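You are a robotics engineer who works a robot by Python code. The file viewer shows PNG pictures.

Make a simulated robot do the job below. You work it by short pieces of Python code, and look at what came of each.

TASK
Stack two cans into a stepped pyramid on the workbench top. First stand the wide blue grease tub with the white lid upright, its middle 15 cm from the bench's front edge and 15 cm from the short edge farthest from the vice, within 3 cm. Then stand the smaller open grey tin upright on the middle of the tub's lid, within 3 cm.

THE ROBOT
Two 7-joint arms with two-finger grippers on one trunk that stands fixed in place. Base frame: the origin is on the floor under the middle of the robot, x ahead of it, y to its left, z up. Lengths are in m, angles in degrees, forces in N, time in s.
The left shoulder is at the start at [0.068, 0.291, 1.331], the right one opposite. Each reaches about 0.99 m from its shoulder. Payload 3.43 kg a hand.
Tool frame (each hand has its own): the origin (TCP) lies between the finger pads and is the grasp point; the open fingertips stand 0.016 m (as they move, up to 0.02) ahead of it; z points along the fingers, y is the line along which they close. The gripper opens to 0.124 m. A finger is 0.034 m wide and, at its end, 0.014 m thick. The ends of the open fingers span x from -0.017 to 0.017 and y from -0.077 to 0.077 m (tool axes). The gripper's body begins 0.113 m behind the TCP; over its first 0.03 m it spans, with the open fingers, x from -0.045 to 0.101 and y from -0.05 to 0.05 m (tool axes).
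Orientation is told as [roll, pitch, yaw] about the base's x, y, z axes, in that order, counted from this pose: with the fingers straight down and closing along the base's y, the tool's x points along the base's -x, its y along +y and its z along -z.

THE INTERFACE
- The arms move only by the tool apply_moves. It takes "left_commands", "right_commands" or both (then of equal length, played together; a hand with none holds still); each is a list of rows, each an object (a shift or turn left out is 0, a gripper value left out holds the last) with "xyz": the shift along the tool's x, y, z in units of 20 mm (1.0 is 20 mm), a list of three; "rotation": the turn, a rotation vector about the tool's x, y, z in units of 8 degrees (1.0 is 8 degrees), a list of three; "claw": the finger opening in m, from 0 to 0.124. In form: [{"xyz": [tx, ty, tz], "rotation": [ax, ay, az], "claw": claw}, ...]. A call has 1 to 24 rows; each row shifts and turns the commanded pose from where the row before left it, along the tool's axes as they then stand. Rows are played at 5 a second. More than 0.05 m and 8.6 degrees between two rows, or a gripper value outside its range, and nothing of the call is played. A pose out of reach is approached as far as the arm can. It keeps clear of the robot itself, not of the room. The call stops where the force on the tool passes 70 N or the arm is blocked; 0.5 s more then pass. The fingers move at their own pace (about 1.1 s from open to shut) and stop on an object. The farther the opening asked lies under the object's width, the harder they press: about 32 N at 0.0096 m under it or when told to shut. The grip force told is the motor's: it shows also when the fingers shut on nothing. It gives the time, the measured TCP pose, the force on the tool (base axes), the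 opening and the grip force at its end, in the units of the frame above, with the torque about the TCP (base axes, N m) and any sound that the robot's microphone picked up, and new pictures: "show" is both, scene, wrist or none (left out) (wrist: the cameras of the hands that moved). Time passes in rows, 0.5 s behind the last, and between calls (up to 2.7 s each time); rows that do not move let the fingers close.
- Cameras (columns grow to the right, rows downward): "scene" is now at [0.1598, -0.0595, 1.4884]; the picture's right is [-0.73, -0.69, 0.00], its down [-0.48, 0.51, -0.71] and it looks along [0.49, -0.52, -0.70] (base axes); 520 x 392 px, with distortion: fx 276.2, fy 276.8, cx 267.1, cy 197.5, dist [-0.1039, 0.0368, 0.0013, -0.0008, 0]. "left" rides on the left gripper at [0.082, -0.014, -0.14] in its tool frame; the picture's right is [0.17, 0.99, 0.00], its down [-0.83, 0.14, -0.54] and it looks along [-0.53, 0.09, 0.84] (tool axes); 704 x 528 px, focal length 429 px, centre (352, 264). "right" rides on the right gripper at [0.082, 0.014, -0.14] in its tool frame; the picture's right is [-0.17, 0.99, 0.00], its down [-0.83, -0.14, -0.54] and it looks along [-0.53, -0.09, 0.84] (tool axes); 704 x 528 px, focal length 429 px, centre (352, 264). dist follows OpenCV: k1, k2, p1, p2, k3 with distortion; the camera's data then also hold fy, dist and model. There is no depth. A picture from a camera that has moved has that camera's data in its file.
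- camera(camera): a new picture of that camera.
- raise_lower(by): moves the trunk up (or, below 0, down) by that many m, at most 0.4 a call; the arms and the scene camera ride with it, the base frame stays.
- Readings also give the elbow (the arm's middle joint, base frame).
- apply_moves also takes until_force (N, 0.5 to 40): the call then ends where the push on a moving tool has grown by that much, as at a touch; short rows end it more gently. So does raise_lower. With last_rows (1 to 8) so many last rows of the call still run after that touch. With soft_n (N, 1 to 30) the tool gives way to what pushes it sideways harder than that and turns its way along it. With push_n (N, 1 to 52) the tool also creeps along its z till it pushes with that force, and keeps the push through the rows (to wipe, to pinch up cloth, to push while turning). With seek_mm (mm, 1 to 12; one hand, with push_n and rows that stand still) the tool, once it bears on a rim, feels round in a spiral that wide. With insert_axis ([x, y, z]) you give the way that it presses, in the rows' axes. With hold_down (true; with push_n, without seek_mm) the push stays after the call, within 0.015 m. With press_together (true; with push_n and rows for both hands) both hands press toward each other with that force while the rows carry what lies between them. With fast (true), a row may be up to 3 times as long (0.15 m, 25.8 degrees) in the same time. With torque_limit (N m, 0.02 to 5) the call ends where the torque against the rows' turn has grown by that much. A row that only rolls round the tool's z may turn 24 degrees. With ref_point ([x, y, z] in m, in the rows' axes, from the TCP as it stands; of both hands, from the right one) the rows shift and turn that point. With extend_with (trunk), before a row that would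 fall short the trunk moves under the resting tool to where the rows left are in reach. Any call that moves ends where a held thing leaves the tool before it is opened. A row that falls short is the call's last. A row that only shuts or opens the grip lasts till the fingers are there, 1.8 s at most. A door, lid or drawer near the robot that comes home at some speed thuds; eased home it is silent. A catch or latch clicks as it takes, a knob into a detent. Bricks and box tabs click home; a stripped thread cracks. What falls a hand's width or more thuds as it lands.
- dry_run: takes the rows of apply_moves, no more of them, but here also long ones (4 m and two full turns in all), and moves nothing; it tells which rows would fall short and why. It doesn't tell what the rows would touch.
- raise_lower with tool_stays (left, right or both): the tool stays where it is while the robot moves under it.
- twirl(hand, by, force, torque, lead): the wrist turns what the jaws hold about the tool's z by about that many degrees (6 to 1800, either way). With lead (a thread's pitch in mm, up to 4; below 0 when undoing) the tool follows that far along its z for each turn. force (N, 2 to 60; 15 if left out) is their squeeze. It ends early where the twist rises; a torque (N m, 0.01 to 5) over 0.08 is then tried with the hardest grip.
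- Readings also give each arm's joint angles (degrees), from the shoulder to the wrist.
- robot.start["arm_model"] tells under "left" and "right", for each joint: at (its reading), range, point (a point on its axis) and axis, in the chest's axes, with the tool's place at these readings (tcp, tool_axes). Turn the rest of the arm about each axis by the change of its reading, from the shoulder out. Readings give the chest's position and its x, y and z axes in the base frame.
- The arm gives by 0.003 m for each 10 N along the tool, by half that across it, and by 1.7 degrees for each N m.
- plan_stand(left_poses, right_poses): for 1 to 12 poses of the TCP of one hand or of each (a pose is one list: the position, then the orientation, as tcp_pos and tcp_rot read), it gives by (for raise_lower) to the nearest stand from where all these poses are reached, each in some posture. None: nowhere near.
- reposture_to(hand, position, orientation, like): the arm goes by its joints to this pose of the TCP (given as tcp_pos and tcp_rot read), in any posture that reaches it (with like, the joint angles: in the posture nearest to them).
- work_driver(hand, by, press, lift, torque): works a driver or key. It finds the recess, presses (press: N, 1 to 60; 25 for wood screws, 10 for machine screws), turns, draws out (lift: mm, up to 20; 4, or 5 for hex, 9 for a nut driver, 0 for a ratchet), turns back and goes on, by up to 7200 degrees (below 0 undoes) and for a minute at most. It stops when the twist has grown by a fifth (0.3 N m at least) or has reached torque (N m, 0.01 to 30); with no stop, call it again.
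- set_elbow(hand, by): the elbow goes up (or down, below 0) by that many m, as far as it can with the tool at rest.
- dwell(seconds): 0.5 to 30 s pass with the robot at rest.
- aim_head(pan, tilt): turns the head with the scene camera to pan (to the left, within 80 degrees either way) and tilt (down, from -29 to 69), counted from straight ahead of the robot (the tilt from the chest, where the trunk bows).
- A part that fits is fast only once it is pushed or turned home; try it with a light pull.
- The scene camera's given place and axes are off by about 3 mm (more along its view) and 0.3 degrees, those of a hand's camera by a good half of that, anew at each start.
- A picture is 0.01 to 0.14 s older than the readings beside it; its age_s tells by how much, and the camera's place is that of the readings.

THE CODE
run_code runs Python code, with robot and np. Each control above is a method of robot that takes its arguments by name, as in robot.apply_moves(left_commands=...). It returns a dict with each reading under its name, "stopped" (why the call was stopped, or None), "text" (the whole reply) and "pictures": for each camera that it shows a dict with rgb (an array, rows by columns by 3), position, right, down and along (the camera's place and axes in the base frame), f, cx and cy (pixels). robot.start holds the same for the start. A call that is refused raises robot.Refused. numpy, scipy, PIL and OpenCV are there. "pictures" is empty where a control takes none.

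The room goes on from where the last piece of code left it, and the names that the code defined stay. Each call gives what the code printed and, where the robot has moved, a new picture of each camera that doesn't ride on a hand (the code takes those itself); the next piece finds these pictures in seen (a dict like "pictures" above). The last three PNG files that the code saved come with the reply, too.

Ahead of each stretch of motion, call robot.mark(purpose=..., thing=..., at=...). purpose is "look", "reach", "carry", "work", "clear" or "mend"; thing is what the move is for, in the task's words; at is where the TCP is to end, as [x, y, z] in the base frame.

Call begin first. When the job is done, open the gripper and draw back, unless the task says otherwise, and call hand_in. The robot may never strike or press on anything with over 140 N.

Request:
begin()

```text
The code runs in /workdir/runs/start0.
t: 0.0
left_tcp_pos: [0.3541, -0.0099, 1.2577]
left_tcp_rot: [-0.1, 0.1, 0.1]
left_ft_force: [-0.3, -0.7, 0.3]
left_torque: [-0.01, -0.01, -0.02]
left_width: 0.1239
left_finger_force: 0.2
left_joint angles: [156.9, 3.6, -88.0, 111.2, -76.3, 40.8, -156.5]
left_elbow: [0.3513, 0.2825, 1.5907]
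right_tcp_pos: [0.4097, -0.4455, 1.2794]
right_tcp_rot: [-0.1, 0.0, 0.0]
right_ft_force: [-0.1, 0.0, -0.9]
right_torque: [0.0, 0.03, 0.01]
right_width: 0.1238
right_finger_force: 0.0
right_joint angles: [17.8, 137.1, 21.9, 117.5, -72.8, 45.4, 137.1]
right_elbow: [0.1316, -0.5441, 1.6155]
trunk travel left (down, up): [-0.484, 0.107]
chest position: [0.0501, -0.0004, 1.3396]
chest axes: [[0.9102, -0.0002, -0.4141], [0.0002, 1.0, 0.0], [0.4141, -0.0001, 0.9102]]
head pan, tilt: [-46.7, 44.5]
at 0 s; pictures: scene
```

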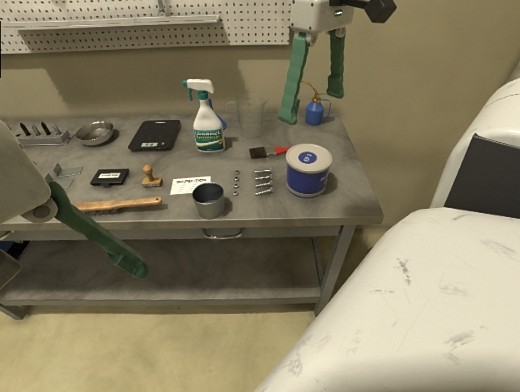

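```python
import numpy as np, cv2, json
from PIL import Image
s=robot.start
for k,v in s.items():
    if k not in('pictures','text'): print(k,v)
p=s['pictures']['scene']
print({k:v for k,v in p.items() if k!='rgb'})
def save(p,name,sc=2,crop=None):
    im=p['rgb'] if isinstance(p,dict) else p
    if crop: im=im[crop[1]:crop[3],crop[0]:crop[2]]
    im=cv2.resize(np.array(im,dtype=np.uint8),None,fx=sc,fy=sc,interpolation=cv2.INTER_CUBIC)
    Image.fromarray(im).save(name)
save(p,'scene0.png',3)
L=robot.camera(camera='left'); R=robot.camera(camera='right')
print(L.keys())
for n,x in (('left',L),('right',R)):
    q=x['pictures'][n]
    print({k:v for k,v in q.items() if k!='rgb'})
    save(q,n+'0.png',1.5)
```

```text
stopped None
t 0.0
left_tcp_pos [0.3541, -0.0099, 1.2577]
left_tcp_rot [-0.1, 0.1, 0.1]
left_ft_force [-0.3, -0.7, 0.3]
left_torque [-0.01, -0.01, -0.02]
left_width 0.1239
left_finger_force 0.2
left_joint angles [156.9, 3.6, -88.0, 111.2, -76.3, 40.8, -156.5]
left_elbow [0.3513, 0.2825, 1.5907]
right_tcp_pos [0.4097, -0.4455, 1.2794]
right_tcp_rot [-0.1, 0.0, 0.0]
right_ft_force [-0.1, 0.0, -0.9]
right_torque [0.0, 0.03, 0.01]
right_width 0.1238
right_finger_force 0.0
right_joint angles [17.8, 137.1, 21.9, 117.5, -72.8, 45.4, 137.1]
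right_elbow [0.1316, -0.5441, 1.6155]
trunk travel left (down, up) [-0.484, 0.107]
chest position [0.0501, -0.0004, 1.3396]
chest axes [[0.9102, -0.0002, -0.4141], [0.0002, 1.0, 0.0], [0.4141, -0.0001, 0.9102]]
head pan, tilt [-46.7, 44.5]
arm_model {'left': {'at': [156.92, 3.63, -87.96, 111.19, -76.31, 40.79, -156.53], 'range': [[-66.0, 170.0], [-23.0, 147.0], [-147.0, 147.0], [2.0, 144.0], [-84.0, 84.0], [-115.0, 115.0], [-172.0, 172.0]], 'point': [[0.02, 0.2161, 0.0], [0.02, 0.291, 0.0], [0.0652, 0.2983, 0.106], [0.1703, 0.2833, 0.3556], [0.141, 0.0117, 0.3112], [0.2099, -0.0092, 0.2758], [0.2327, -0.0092, 0.2257]], 'axis': [[0.0, -1.0, 0.0], [-0.9199, 0.0, 0.3921], [-0.3913, -0.0633, -0.9181], [0.9202, -0.0356, -0.3898], [-0.3619, 0.3015, -0.8821], [0.3624, 0.9173, 0.1648], [-0.4138, -0.0001, 0.9104]], 'slides': [False, False, False, False, False, False, False], 'tcp': [0.3113, -0.0092, 0.0527], 'tool_axes': [[-0.9104, -0.0001, -0.4138], [-0.0002, 1.0, 0.0], [0.4138, 0.0001, -0.9104]]}, 'right': {'at': [17.84, 137.06, 21.86, 117.55, -72.79, 45.38, 137.14], 'range': [[-66.0, 170.0], [-23.0, 147.0], [-147.0, 147.0], [2.0, 144.0], [-84.0, 84.0], [-115.0, 115.0], [-172.0, 172.0]], 'point': [[0.02, -0.216, 0.0], [0.02, -0.291, 0.0], [-0.0059, -0.3696, 0.0804], [-0.0404, -0.5444, 0.285], [0.1901, -0.4066, 0.3522], [0.2516, -0.4455, 0.3182], [0.2743, -0.4455, 0.2682]], 'axis': [[0.0, -1.0, 0.0], [-0.9519, 0.0, -0.3063], [-0.2242, -0.6813, 0.6968], [-0.5481, 0.6794, 0.4878], [0.1739, -0.478, 0.861], [0.6192, 0.7329, 0.2818], [0.4141, 0.0001, -0.9102]], 'slides': [False, False, False, False, False, False, False], 'tcp': [0.353, -0.4455, 0.0952], 'tool_axes': [[-0.9102, 0.0003, -0.4141], [0.0002, 1.0, 0.0002], [0.4141, 0.0001, -0.9102]]}}
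{'position': array([ 0.1598, -0.0595,  1.4884]), 'right': array([-0.7282, -0.6854,  0.    ]), 'down': array([-0.4801,  0.5101, -0.7136]), 'along': array([ 0.4891, -0.5196, -0.7005]), 'f': 276.2, 'cx': 267.1, 'cy': 197.5, 'fy': 276.8, 'dist': array([-0.1039,  0.0368,  0.0013, -0.0008,  0.    ]), 'model': 'radial', 'age_s': 0.021}
dict_keys(['stopped', 'text', 'taken', 'pictures'])
{'position': array([ 0.2723, -0.0221,  1.3991]), 'right': array([-0.1655,  0.9862,  0.0014]), 'down': array([0.8314, 0.1388, 0.5382]), 'along': array([ 0.5305,  0.0903, -0.8428]), 'f': 429.4, 'cx': 352.0, 'cy': 264.0, 'age_s': 0.049}
{'position': array([ 0.3282, -0.4323,  1.4192]), 'right': array([0.1657, 0.9862, 0.0016]), 'down': array([ 0.8299, -0.1403,  0.5401]), 'along': array([ 0.5328, -0.0881, -0.8416]), 'f': 429.4, 'cx': 352.0, 'cy': 264.0, 'age_s': 0.025}
at 0 s; pictures: scene0.png, left0.png, right0.png
```

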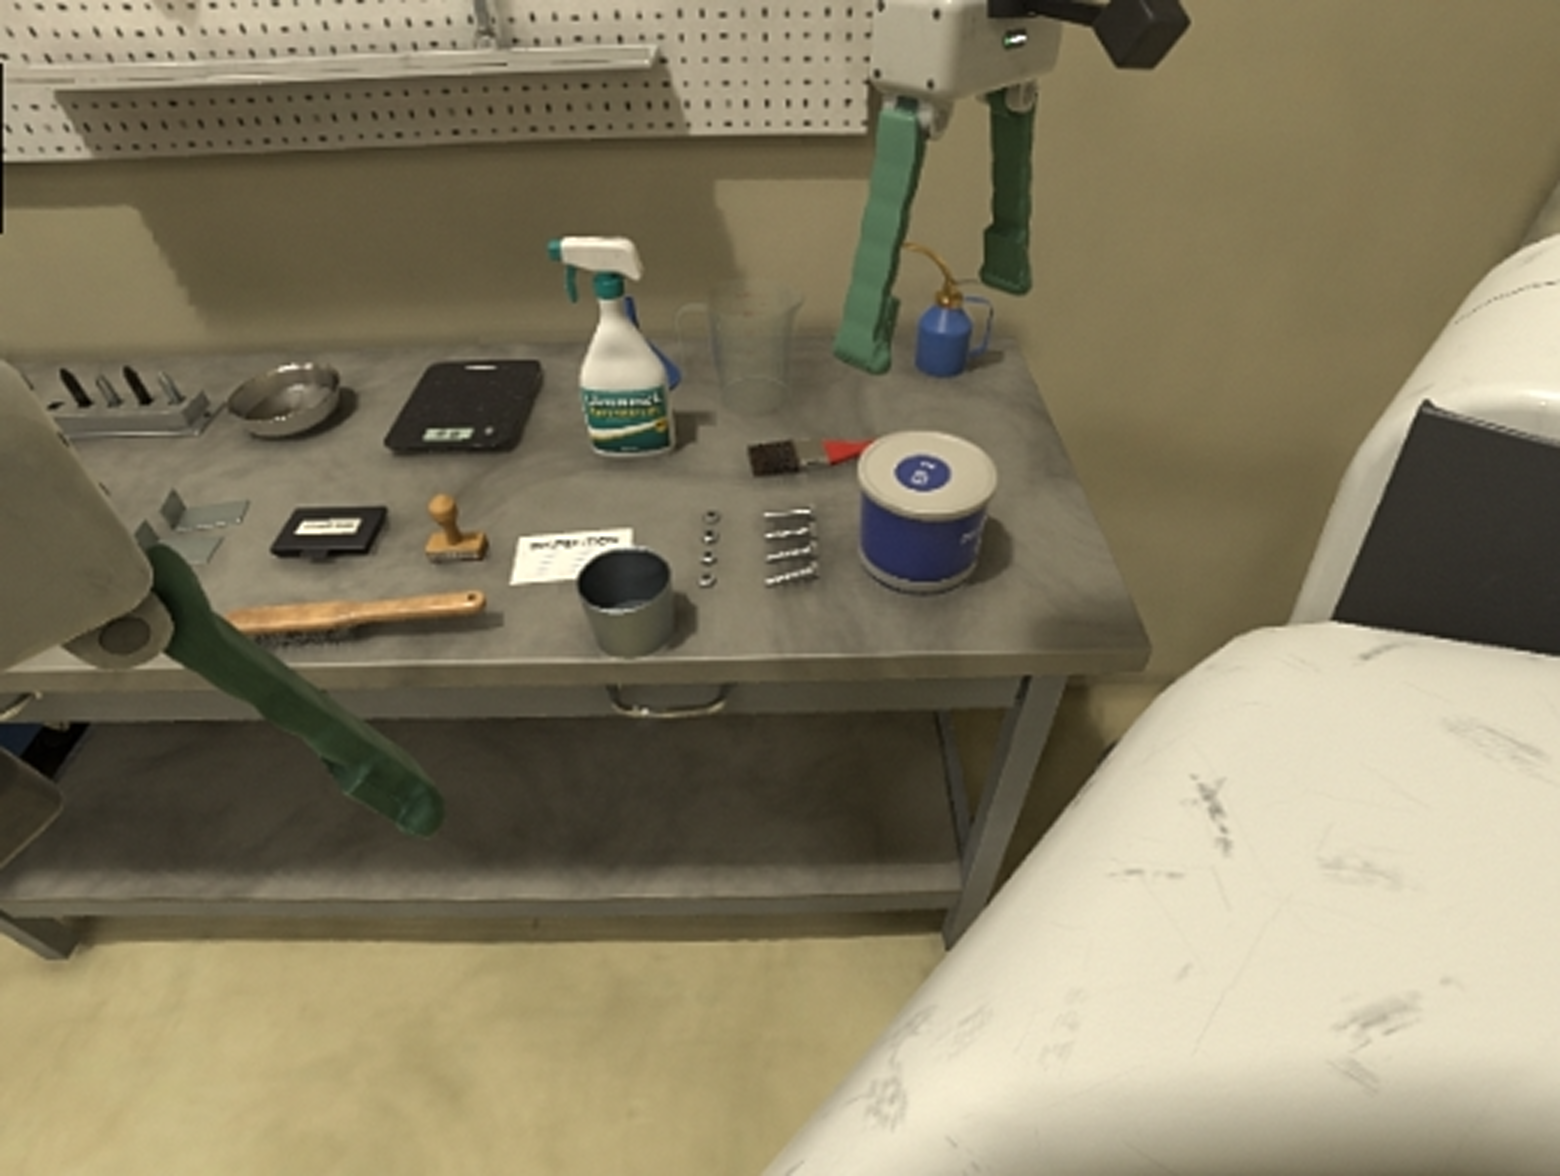

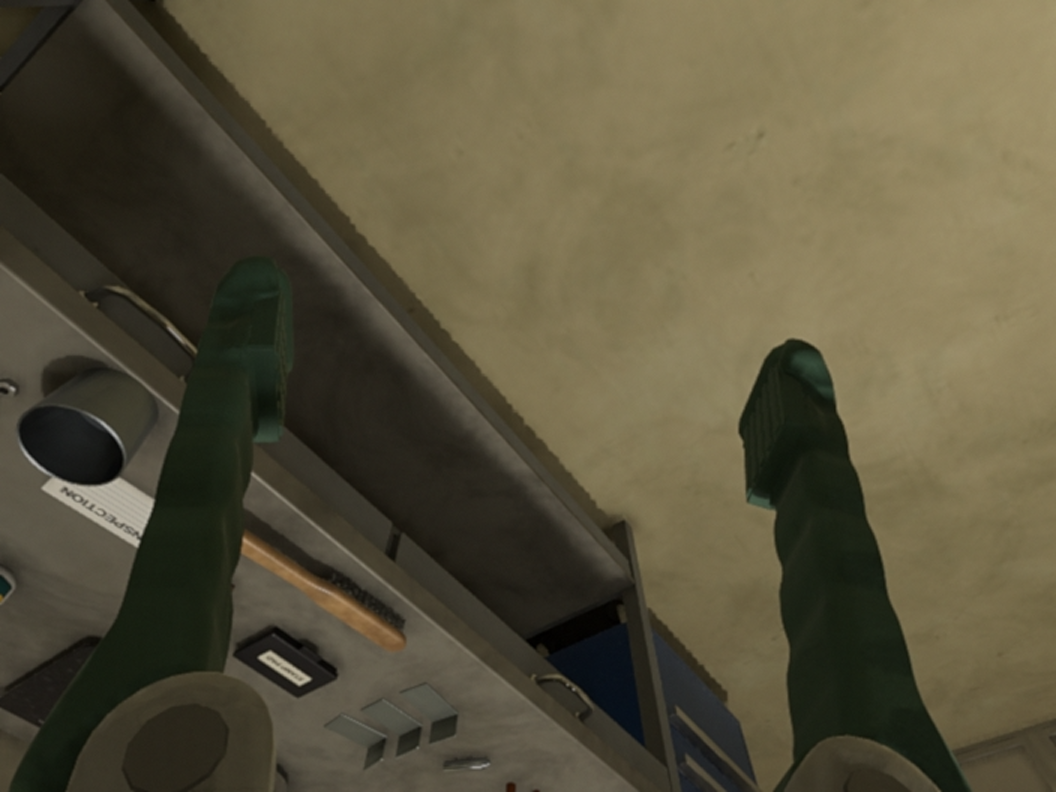

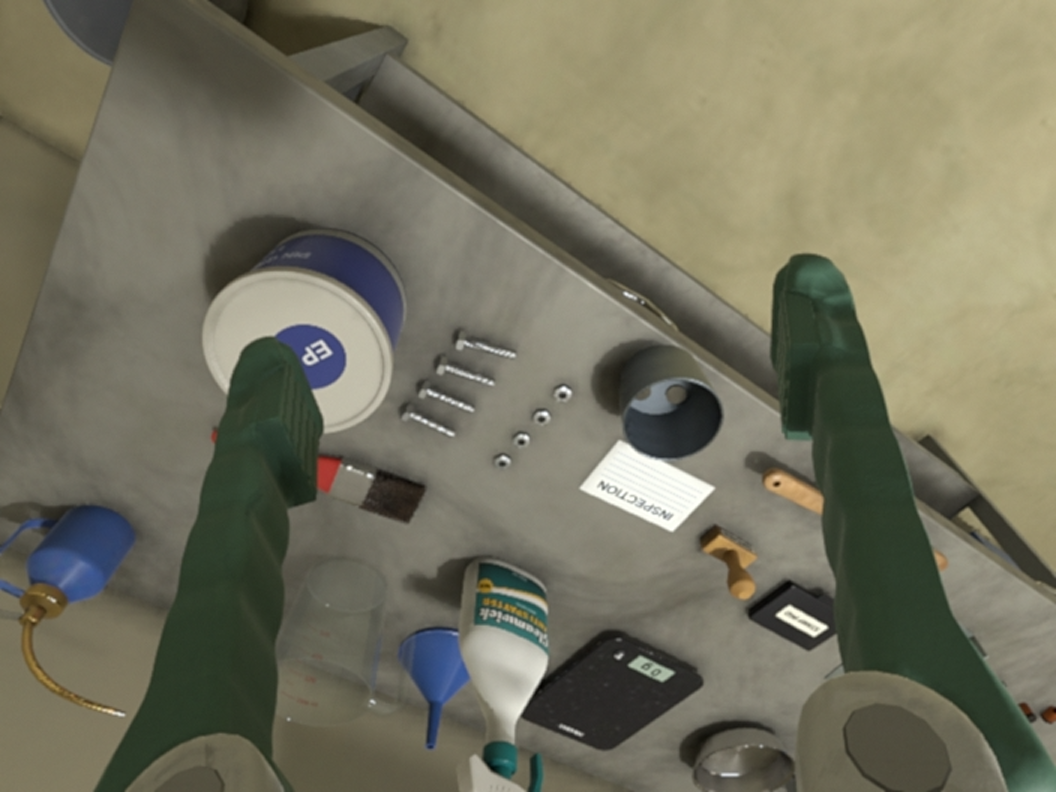

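```python
S0=robot.start['pictures']['scene']; L0=L['pictures']['left']; R0=R['pictures']['right']
def ray(p,u,v):
    if 'dist' in p and p['dist'] is not None:
        K=np.array([[p['f'],0,p['cx']],[0,p.get('fy',p['f']),p['cy']],[0,0,1]])
        x,y=cv2.undistortPointsIter(np.array([[[u,v]]],float),K,np.array(p['dist']),None,None,(3,100,1e-9))[0,0]
    else:
        x=(u-p['cx'])/p['f']; y=(v-p['cy'])/p['f']
    d=x*np.array(p['right'])+y*np.array(p['down'])+np.array(p['along'])
    return np.array(p['position']),d/np.linalg.norm(d)
def proj(p,P):
    P=np.atleast_2d(P)-np.array(p['position'])
    c=np.stack([P@p['right'],P@p['down'],P@p['along']],1)
    x=c[:,0]/c[:,2];y=c[:,1]/c[:,2]
    if 'dist' in p and p['dist'] is not None:
        k1,k2,p1,p2,k3=p['dist'];r2=x*x+y*y;q=1+k1*r2+k2*r2**2+k3*r2**3
        x,y=x*q+2*p1*x*y+p2*(r2+2*x*x),y*q+p1*(r2+2*y*y)+2*p2*x*y
    return np.stack([p['cx']+p['f']*x,p['cy']+p.get('fy',p['f'])*y],1)
def onz(p,u,v,z):
    o,d=ray(p,u,v); return o+d*(z-o[2])/d[2]
def tri(obs):
    A=np.zeros((3,3));b=np.zeros(3)
    rs=[ray(*o) for o in obs]
    for o,d in rs:
        M=np.eye(3)-np.outer(d,d);A+=M;b+=M@o
    P=np.linalg.solve(A,b)
    return P,[float(np.linalg.norm(np.cross(P-o,d))) for o,d in rs]
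def grid(p,name,crop,sc,step=10,curves=None):
    im=np.array(p['rgb'],dtype=np.uint8)[crop[1]:crop[3],crop[0]:crop[2]]
    im=cv2.resize(im,None,fx=sc,fy=sc,interpolation=cv2.INTER_CUBIC).copy()
    T=lambda u,v:(int(round((u-crop[0]+.5)*sc-.5)),int(round((v-crop[1]+.5)*sc-.5)))
    for u in range((crop[0]//step+1)*step,crop[2],step):
        x,_=T(u,0);cv2.line(im,(x,0),(x,8),(255,255,0),1);cv2.putText(im,str(u),(x-12,20),0,.38,(255,255,0),1)
    for v in range((crop[1]//step+1)*step,crop[3],step):
        _,y=T(0,v);cv2.line(im,(0,y),(8,y),(255,255,0),1);cv2.putText(im,str(v),(10,y+4),0,.38,(255,255,0),1)
    for c in curves or []:
        uv=proj(p,c)
        for a in uv: cv2.circle(im,T(*a),1,(255,0,0),-1)
    Image.fromarray(im).save(name)
grid(S0,'a.png',(160,90,400,250),6)
grid(R0,'b.png',(110,130,500,380),4,20)
```

```text
at 0 s; pictures: a.png, b.png
```

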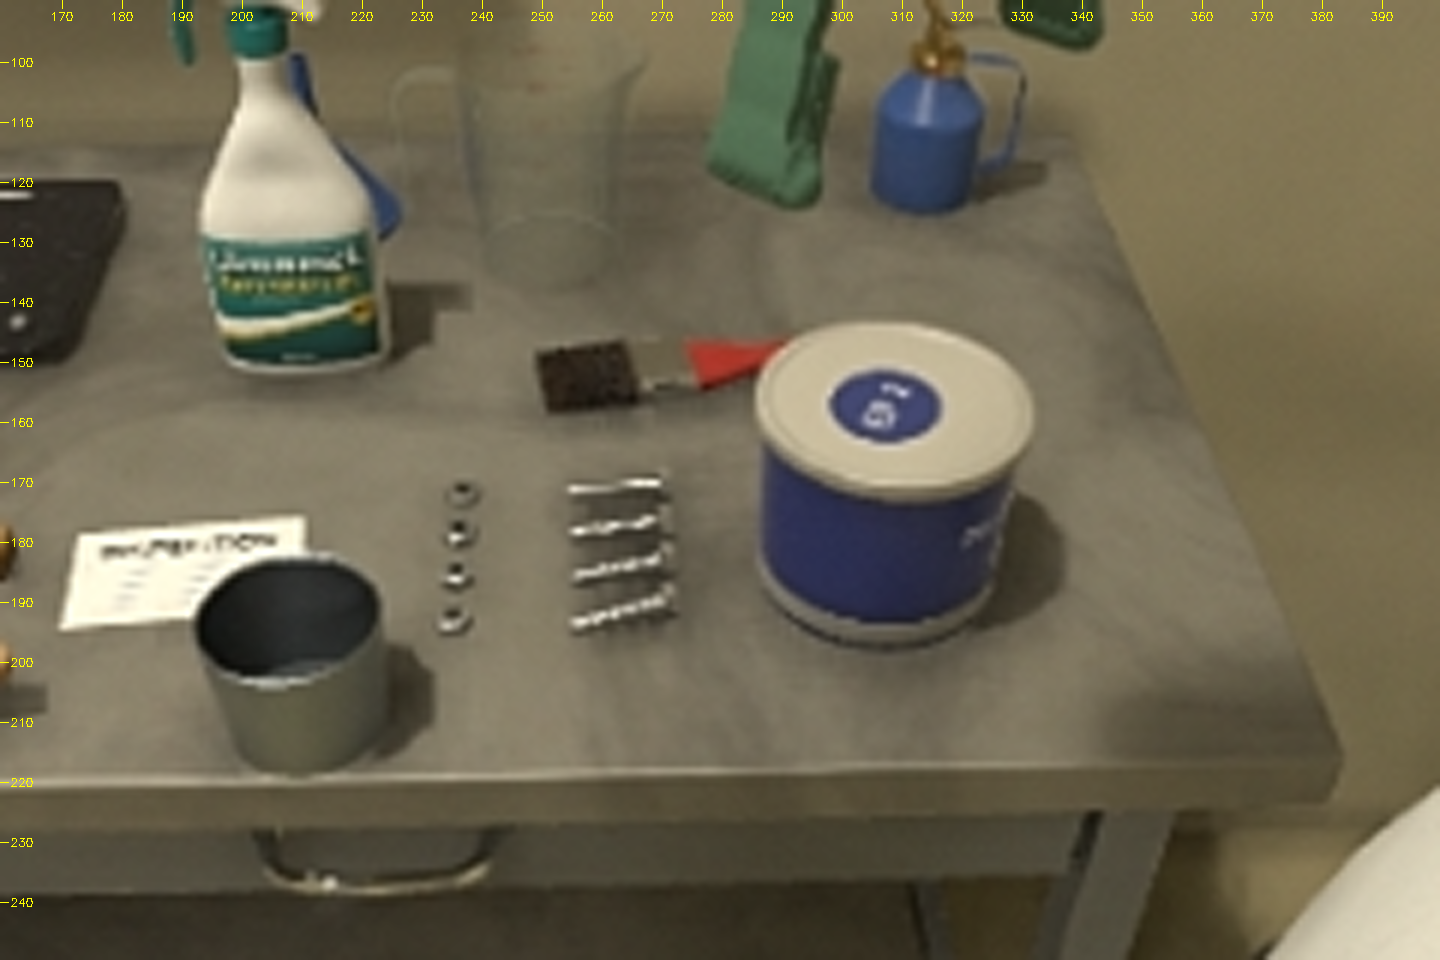

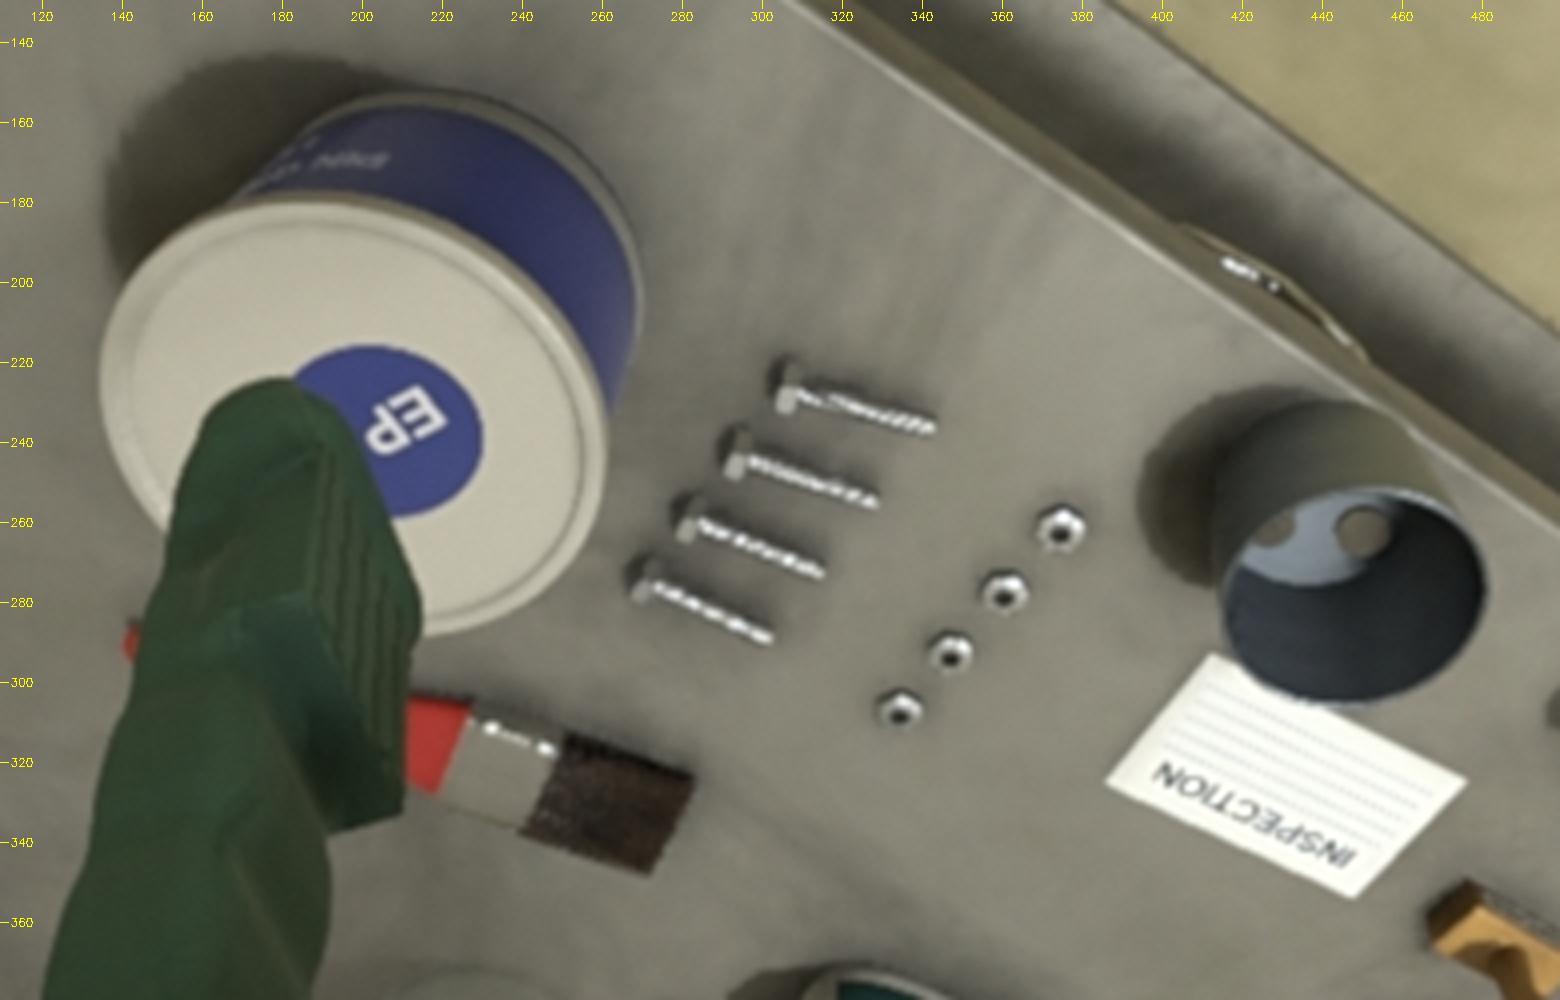

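```python
a=lambda x,y:(S0,160+(x+.5)/6-.5,90+(y+.5)/6-.5)
b=lambda x,y:(R0,110+(x+.5)/4-.5,130+(y+.5)/4-.5)
l=lambda x,y:(L0,(x+.5)/1.5-.5,(y+.5)/1.5-.5)
for n,o in dict(card1=[a(304,517),b(1104,782)],card2=[a(78,533),b(1355,899)],card3=[a(61,629),b(1468,780)],
  nut1=[a(462,492),b(900,710)],nut2=[a(459,534),b(951,653)],nut3=[a(456,576),b(1004,592)],nut4=[a(453,619),b(1061,529)],
  lid=[a(886,405),b(383,431)],tin=[a(289,620),b(1354,596),l(72,445)]).items():
    P,e=tri(o);print(n,P.round(4),np.round(e,4))
grid(L0,'c.png',(0,130,300,440),4,20)
grid(R0,'d.png',(0,0,320,320),4,20)
```

```text
card1 [ 0.7974 -0.4538  0.8807] [0.0012 0.0012]
card2 [ 0.8794 -0.3554  0.8824] [0.0013 0.0013]
card3 [ 0.8214 -0.3063  0.8801] [0.0009 0.0009]
nut1 [ 0.7449 -0.5288  0.8833] [0.0016 0.0016]
nut2 [ 0.7215 -0.5044  0.881 ] [0.0009 0.0009]
nut3 [ 0.6964 -0.4796  0.881 ] [0.0009 0.0009]
nut4 [ 0.6705 -0.4542  0.8831] [0.0008 0.0008]
lid [ 0.5336 -0.6331  0.9965] [0.0004 0.0004]
tin [ 0.6726 -0.3585  0.947 ] [0.0012 0.001  0.0003]
at 0 s; pictures: c.png, d.png
```

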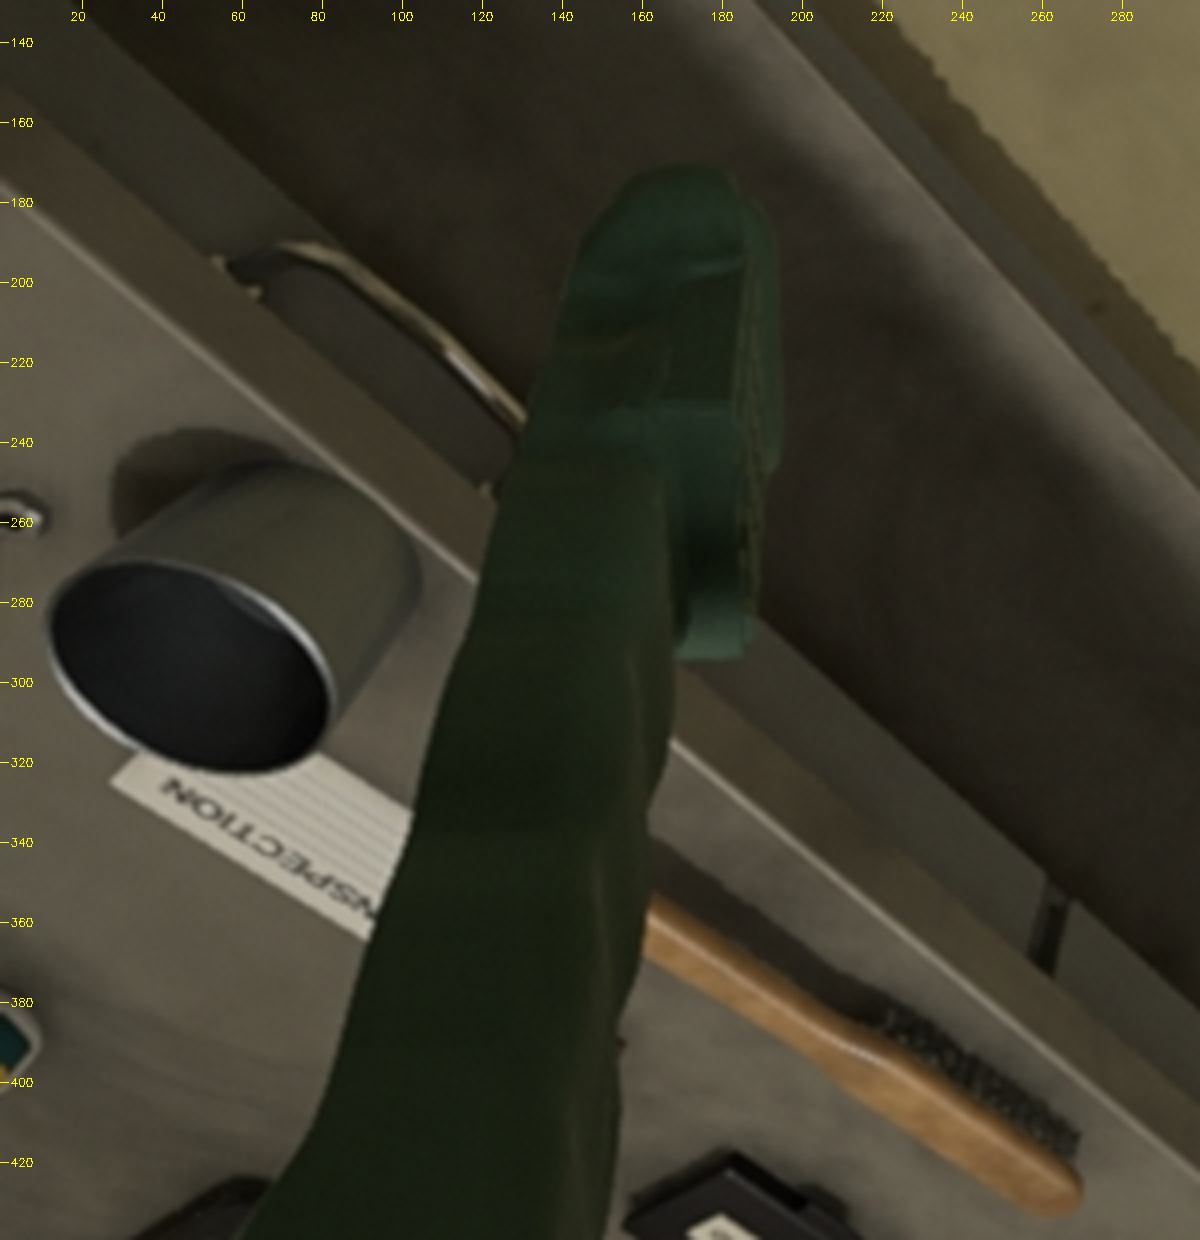

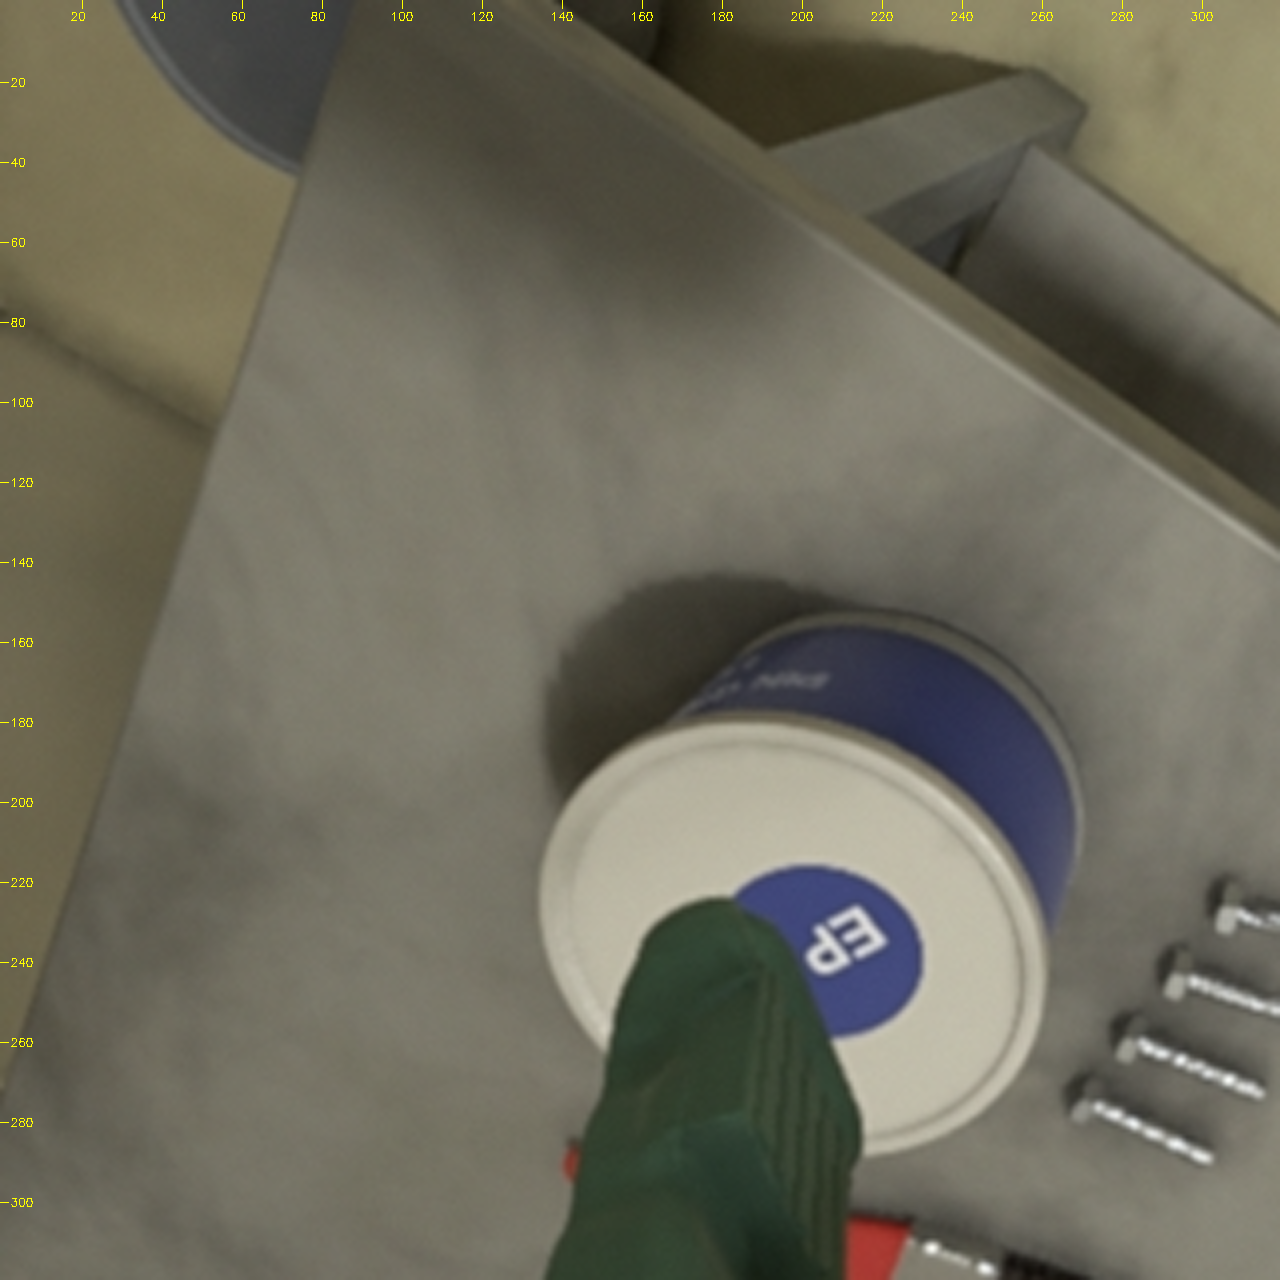

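```python
from scipy.optimize import least_squares
c=lambda x,y:(L0,(x+.5)/4-.5,130+(y+.5)/4-.5)
d=lambda x,y:(R0,(x+.5)/4-.5,(y+.5)/4-.5)
print(tri([a(304,517),b(1104,782),c(109,781)]))
ZB=0.879
fr=[a(10,784),a(500,775),a(900,767),a(1300,757),d(800,219),d(1270,553),b(1130,236),b(1550,526),c(10,192),c(460,568),c(680,750),c(1190,1172)]
F=np.array([onz(*o,ZB) for o in fr]);print(F.round(4))
se=[a(1338,745),a(1250,548),a(1160,343),a(1085,180),d(302,178),d(215,438),d(100,795),d(10,1078)]
E=np.array([onz(*o,ZB) for o in se]);print(E.round(4))
def fitl(P):
    m=P[:,:2].mean(0);u,s_,vt=np.linalg.svd(P[:,:2]-m);return m,vt[0],(P[:,:2]-m)@vt[1]
mf,df,rf=fitl(F);me,de,re=fitl(E);print(df,rf.round(4),de,re.round(4),df@de)
t=np.linalg.solve(np.array([df,-de]).T,me-mf);corner=mf+t[0]*df
if df[0]<0: df=-df
if de[0]<0: de=-de
goal=corner+.15*df+.15*de
print('corner',corner,'goal',goal,np.degrees(np.arctan2(df[1],df[0])),np.degrees(np.arctan2(de[1],de[0])))
def fitc(obs,x0,z=None):
    def f(x):
        zz=x[3] if z is None else z
        return [np.linalg.norm(onz(*o,zz)[:2]-x[:2])-x[2] for o in obs]
    r=least_squares(f,x0 if z is None else x0[:3]);return r.x.round(4),np.round(r.fun,4)
lid=[a(755,400),a(790,345),a(880,322),a(970,341),a(1034,410),a(990,470),a(900,487),a(800,462),b(100,385),b(135,280),b(300,203),b(450,240),b(560,340),b(605,460),b(560,575),b(430,636),b(160,530)]
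print('lid',fitc(lid,[.53,-.63,.06,1]))
print('bot',fitc([a(762,580),a(810,630),a(885,648),a(960,625),a(993,585),b(340,108),b(430,88),b(540,124),b(620,215),b(643,300)],[.53,-.63,.06,1],ZB))
tin=[a(194,628),a(225,572),a(300,553),a(360,568),a(384,610),a(350,665),a(280,686),a(220,672),b(1220,595),b(1270,518),b(1370,486),b(1450,515),b(1488,590),b(1440,675),b(1340,706),b(1250,668),c(48,625),c(150,560),c(260,598),c(333,695),c(240,775),c(110,730)]
print('tin',fitc(tin,[.67,-.36,.04,.95]))
print('tinbot',fitc([a(240,752),a(300,774),a(360,755),b(1250,425),b(1330,399),b(1400,422),c(280,462),c(370,495),c(422,570)],[.67,-.36,.04,.95],ZB))
```

```text
(array([ 0.79760455, -0.45391759,  0.87961368]), [0.0018381086438932577, 0.0006780034857057003, 0.0011928247143508078])
[[ 0.7471 -0.2284  0.879 ]
 [ 0.5761 -0.3986  0.879 ]
 [ 0.437  -0.5365  0.879 ]
 [ 0.2936 -0.6794  0.879 ]
 [ 0.3618 -0.6128  0.879 ]
 [ 0.477  -0.5009  0.879 ]
 [ 0.5605 -0.4158  0.879 ]
 [ 0.7012 -0.2749  0.879 ]
 [ 0.5444 -0.4269  0.879 ]
 [ 0.6694 -0.3042  0.879 ]
 [ 0.7434 -0.2306  0.879 ]
 [ 0.9657 -0.0096  0.879 ]]
[[ 0.283  -0.7003  0.879 ]
 [ 0.3903 -0.8059  0.879 ]
 [ 0.5343 -0.9513  0.879 ]
 [ 0.6879 -1.1045  0.879 ]
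 [ 0.3287 -0.7471  0.879 ]
 [ 0.3898 -0.8089  0.879 ]
 [ 0.4914 -0.9101  0.879 ]
 [ 0.5915 -1.0092  0.879 ]]
[-0.70776908 -0.70644386] [-0.0004 -0.0001  0.0006  0.0008 -0.0003 -0.0024 -0.0012 -0.0009  0.0023
  0.0008  0.0007  0.0001] [ 0.70780032 -0.70641256] [-0.0004 -0.0015 -0.0003 -0.0004  0.0004  0.001   0.0009  0.0003] -0.0019183757643950064
corner [ 0.27808147 -0.69598593] goal [ 0.49041689 -0.69598124] 44.94630945701501 -44.9437756407474
lid (array([ 0.5362, -0.6434,  0.0703,  0.993 ]), array([ 0.0003, -0.0007,  0.0007,  0.0005,  0.0003, -0.001 , -0.0004,
        0.0019, -0.0002, -0.0004,  0.0006,  0.0004, -0.0009,  0.    ,
       -0.0005, -0.0006,  0.0001]))
bot (array([ 0.5368, -0.6456,  0.0647]), array([-0.0005,  0.    ,  0.0001, -0.002 ,  0.0009, -0.0003,  0.0009,
        0.0008, -0.0005,  0.0006]))
tin (array([ 0.6737, -0.3589,  0.0449,  0.9482]), array([ 0.0006,  0.0049,  0.002 ,  0.0011, -0.0002,  0.0006,  0.0002,
        0.0002,  0.0007,  0.0014,  0.001 , -0.0011, -0.001 , -0.0005,
       -0.0015, -0.0026, -0.0019, -0.0004, -0.0001, -0.0004, -0.0014,
       -0.0017]))
tinbot (array([ 0.6748, -0.3596,  0.0408]), array([-0.0008, -0.002 , -0.002 ,  0.0007,  0.0007,  0.0006,  0.0002,
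        0.0019,  0.0009]))
at 0 s; pictures: none, as the robot has not moved
```

```python
def B(P): 
    q=np.array(P)[:2]-corner; return np.array([q@df,q@de]).round(4)
print('tub',B([.5365,-.644]),'tin',B([.674,-.359]))
print('left leg foot',B(onz(*l(625,520),0)),'right leg foot',B(onz(*d(1035,68),0)))
print('seen till',B(onz(S0,0,140,ZB)),B(onz(*l(510,788),ZB)),B(onz(*l(640,788),ZB)))
for n,o in dict(h1=b(787,392),t1=b(936,428),h2=b(736,458),h3=b(688,520),h4=b(643,582),t4=b(772,638),brush_end=b(127,645),brush_red=b(470,712),bristle=b(692,778),bottle=(R0,338,385),jug=(R0,230,392),oil=(R0,68,355),wire=(R0,512,318),stamp=(R0,486,364)).items():
    P=onz(*o,ZB+.005);print(n,P.round(3),B(P))
grid(L0,'a.png',(200,330,560,528),4,20)
grid(R0,'b.png',(400,220,500,320),10,10)
```

```text
tub [0.2196 0.1462] tin [0.5183 0.0422]
left leg foot [1.7178 0.0568] right leg foot [0.0446 0.0587]
seen till [1.5079 0.4856] [1.3198 0.1586] [ 1.4384 -0.0069]
h1 [ 0.596 -0.541  0.884] [0.3345 0.1162]
t1 [ 0.619 -0.492  0.884] [0.3854 0.0978]
h2 [ 0.62  -0.565  0.884] [0.3339 0.1495]
h3 [ 0.642 -0.589  0.884] [0.3332 0.1823]
h4 [ 0.666 -0.613  0.884] [0.3334 0.2159]
t4 [ 0.7   -0.571  0.884] [0.3868 0.21  ]
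brush_end [ 0.661 -0.817  0.884] [0.1861 0.3566]
brush_red [ 0.715 -0.697  0.884] [0.3086 0.3099]
bristle [ 0.763 -0.619  0.884] [0.3976 0.2886]
bottle [ 0.919 -0.556  0.884] [0.5524 0.3551]
jug [ 0.904 -0.755  0.884] [0.4018 0.4846]
oil [ 0.769 -0.998  0.884] [0.1335 0.5607]
wire [ 0.812 -0.251  0.884] [0.6922 0.0637]
stamp [ 0.91  -0.292  0.884] [0.7325 0.1623]
at 0 s; pictures: a.png, b.png
```

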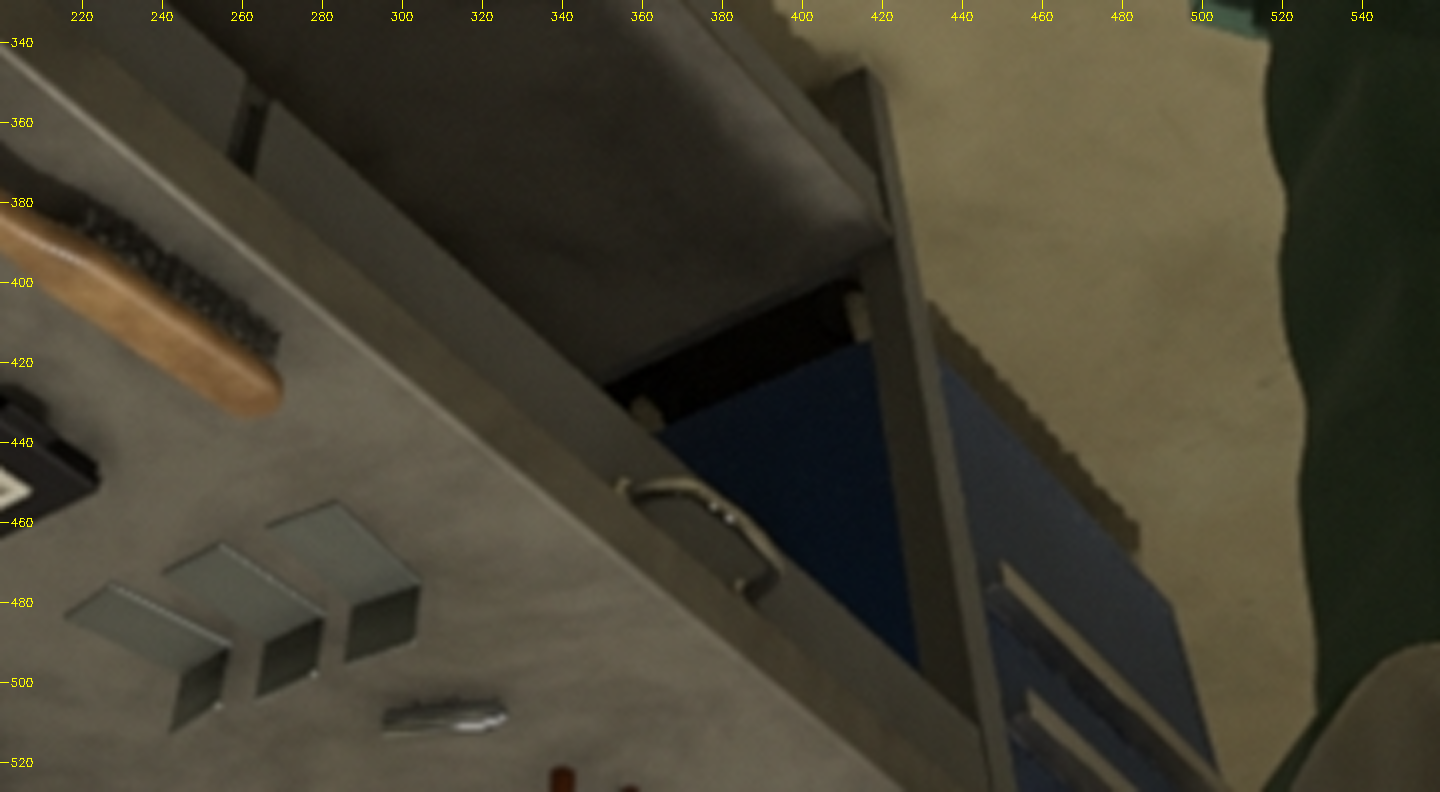

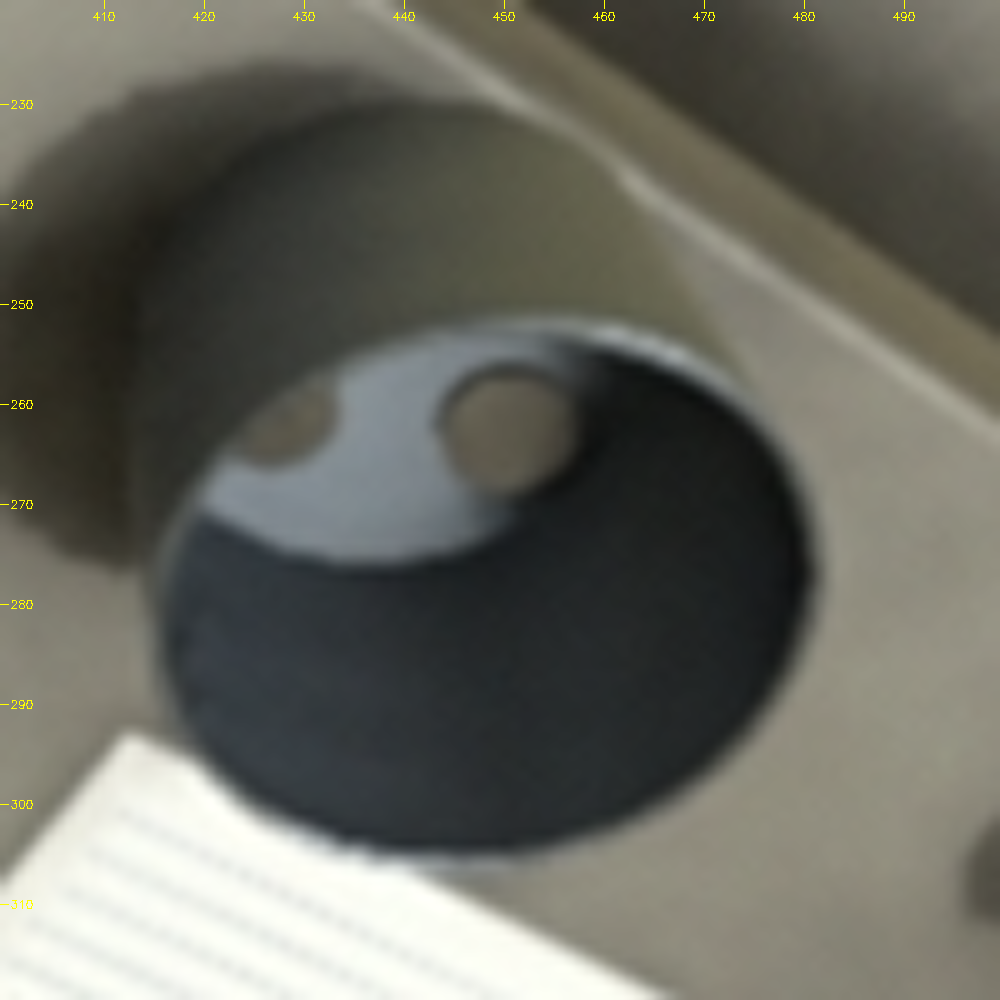

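```python
from scipy.spatial.transform import Rotation as Ro, Slerp
RZ=np.diag([-1.,1,-1])
def Rm(rpy): return Ro.from_euler('xyz',rpy,degrees=True).as_matrix()@RZ
def rows_from(p0,R0_,poses,claws=None):
    rows=[];p=np.array(p0,float);Rc=R0_
    for i,(q,Rq) in enumerate(poses):
        r={'xyz':(Rc.T@(q-p)/.02).tolist(),'rotation':(np.degrees(Ro.from_matrix(Rc.T@Rq).as_rotvec())/8).tolist()}
        if claws is not None and claws[i] is not None: r['claw']=float(claws[i])
        rows.append(r);p=q;Rc=Rq
    return rows
from math import comb
def ease(t): t=np.clip(t,0,1); return t*t*(3-2*t)
def path(ctrl,Ra,Rb,n,rot=(0,1)):
    ctrl=np.array(ctrl,float);k=len(ctrl)-1;tt=np.linspace(0,1,400)
    C=sum(comb(k,i)*((1-tt)**(k-i)*tt**i)[:,None]*ctrl[i] for i in range(k+1))
    s=np.r_[0,np.cumsum(np.linalg.norm(np.diff(C,axis=0),axis=1))]
    sl=Slerp([0,1],Ro.from_matrix([Ra,Rb]));out=[]
    for i in range(1,n+1):
        u=ease(i/n)*s[-1]
        out.append((np.array([np.interp(u,s,C[:,j]) for j in range(3)]),sl(ease((i/n-rot[0])/(rot[1]-rot[0]))).as_matrix()))
    return out
def rep(r):
    for k in ('stopped','t','right_tcp_pos','right_tcp_rot','right_ft_force','right_torque','right_width','right_finger_force','right_joint angles','right_elbow'): print(k,r.get(k))
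tub=np.array([.5365,-.6443]);pd=goal-tub;dist=np.linalg.norm(pd);pd/=dist
yaw=np.degrees(np.arctan2(-pd[1],-pd[0]));print(dist,yaw)
Rp=Rm([0,15,yaw]);W=.07
off=.017+np.sqrt(.0655**2-(W/2)**2)
pre=np.r_[tub-pd*(off+.014),ZB+.048];end=np.r_[goal-pd*off,ZB+.048];print(off,pre,end)
p0=np.array(s['right_tcp_pos']);Ra=Rm(s['right_tcp_rot'])
P1=path([p0,p0+[.12,-.05,-.03],pre-.22*Rp[:,2],pre],Ra,Rp,18,(0,.75))
for q,_ in P1: print(q.round(3),round(np.linalg.norm(q[:2]-tub),3))
rows1=rows_from(p0,Ra,P1,[W]+[None]*17)
print(robot.dry_run(right_commands=rows1+rows_from(pre,Rp,[(end,Rp)]))['text'])
Rg=Rm([0,0,yaw])
seq=[(pre+[0,0,.15],Rp),(pre,Rp),(end,Rp),(end+[.05,.05,.13],Rp),(np.array([.674,-.359,1.03]),Rg),(np.array([.674,-.359,.918]),Rg),(np.array([.674,-.359,1.08]),Rg),(np.r_[goal,1.08],Rg),(np.r_[goal,1.03],Rg),(np.r_[goal,1.2],Rg)]
print(robot.dry_run(right_commands=rows_from(p0,Ra,seq))['text'])
def circ(cx,cy,r,z,n=60):
    t=np.linspace(0,2*np.pi,n,endpoint=False);return np.stack([cx+r*np.cos(t),cy+r*np.sin(t),np.full(n,z)],1)
cv_=[circ(*tub,.0703,.993),circ(*tub,.065,ZB),circ(*tub,.065,ZB+.05),circ(*goal,.065,ZB),circ(.674,-.359,.044,.948),circ(.674,-.359,.042,ZB)]
grid(S0,'a.png',(160,90,400,250),6,curves=cv_)
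grid(R0,'b.png',(90,90,500,380),3,20,curves=cv_)
```

```text
0.06924307585618822 48.277256391017524
0.07236469994500105 [ 0.59397801 -0.57983963  0.927     ] [ 0.53857752 -0.6419701   0.927     ]
[ 0.413 -0.447  1.278] 0.233
[ 0.424 -0.451  1.275] 0.223
[ 0.44  -0.458  1.27 ] 0.21
[ 0.461 -0.467  1.261] 0.193
[ 0.485 -0.477  1.248] 0.175
[ 0.51  -0.489  1.23 ] 0.158
[ 0.534 -0.5    1.207] 0.144
[ 0.556 -0.512  1.179] 0.133
[ 0.574 -0.524  1.148] 0.126
[ 0.588 -0.535  1.113] 0.121
[ 0.596 -0.545  1.078] 0.116
[ 0.601 -0.554  1.044] 0.111
[ 0.602 -0.562  1.012] 0.106
[ 0.601 -0.568  0.984] 0.1
[ 0.599 -0.573  0.96 ] 0.095
[ 0.597 -0.577  0.942] 0.09
[ 0.595 -0.579  0.931] 0.087
[ 0.594 -0.58   0.927] 0.086
every row is in reach
right hand would fall short: row 5, 6, 7 (row 5: joint 2, 5 at its end (1 is at the shoulder); short by 0.048 m and 3.0 degrees; another posture of the arm reaches the last pose; with extend_with the robot looks for a place from which the rows are in reach)
at 0 s; pictures: scene, a.png, b.png
```

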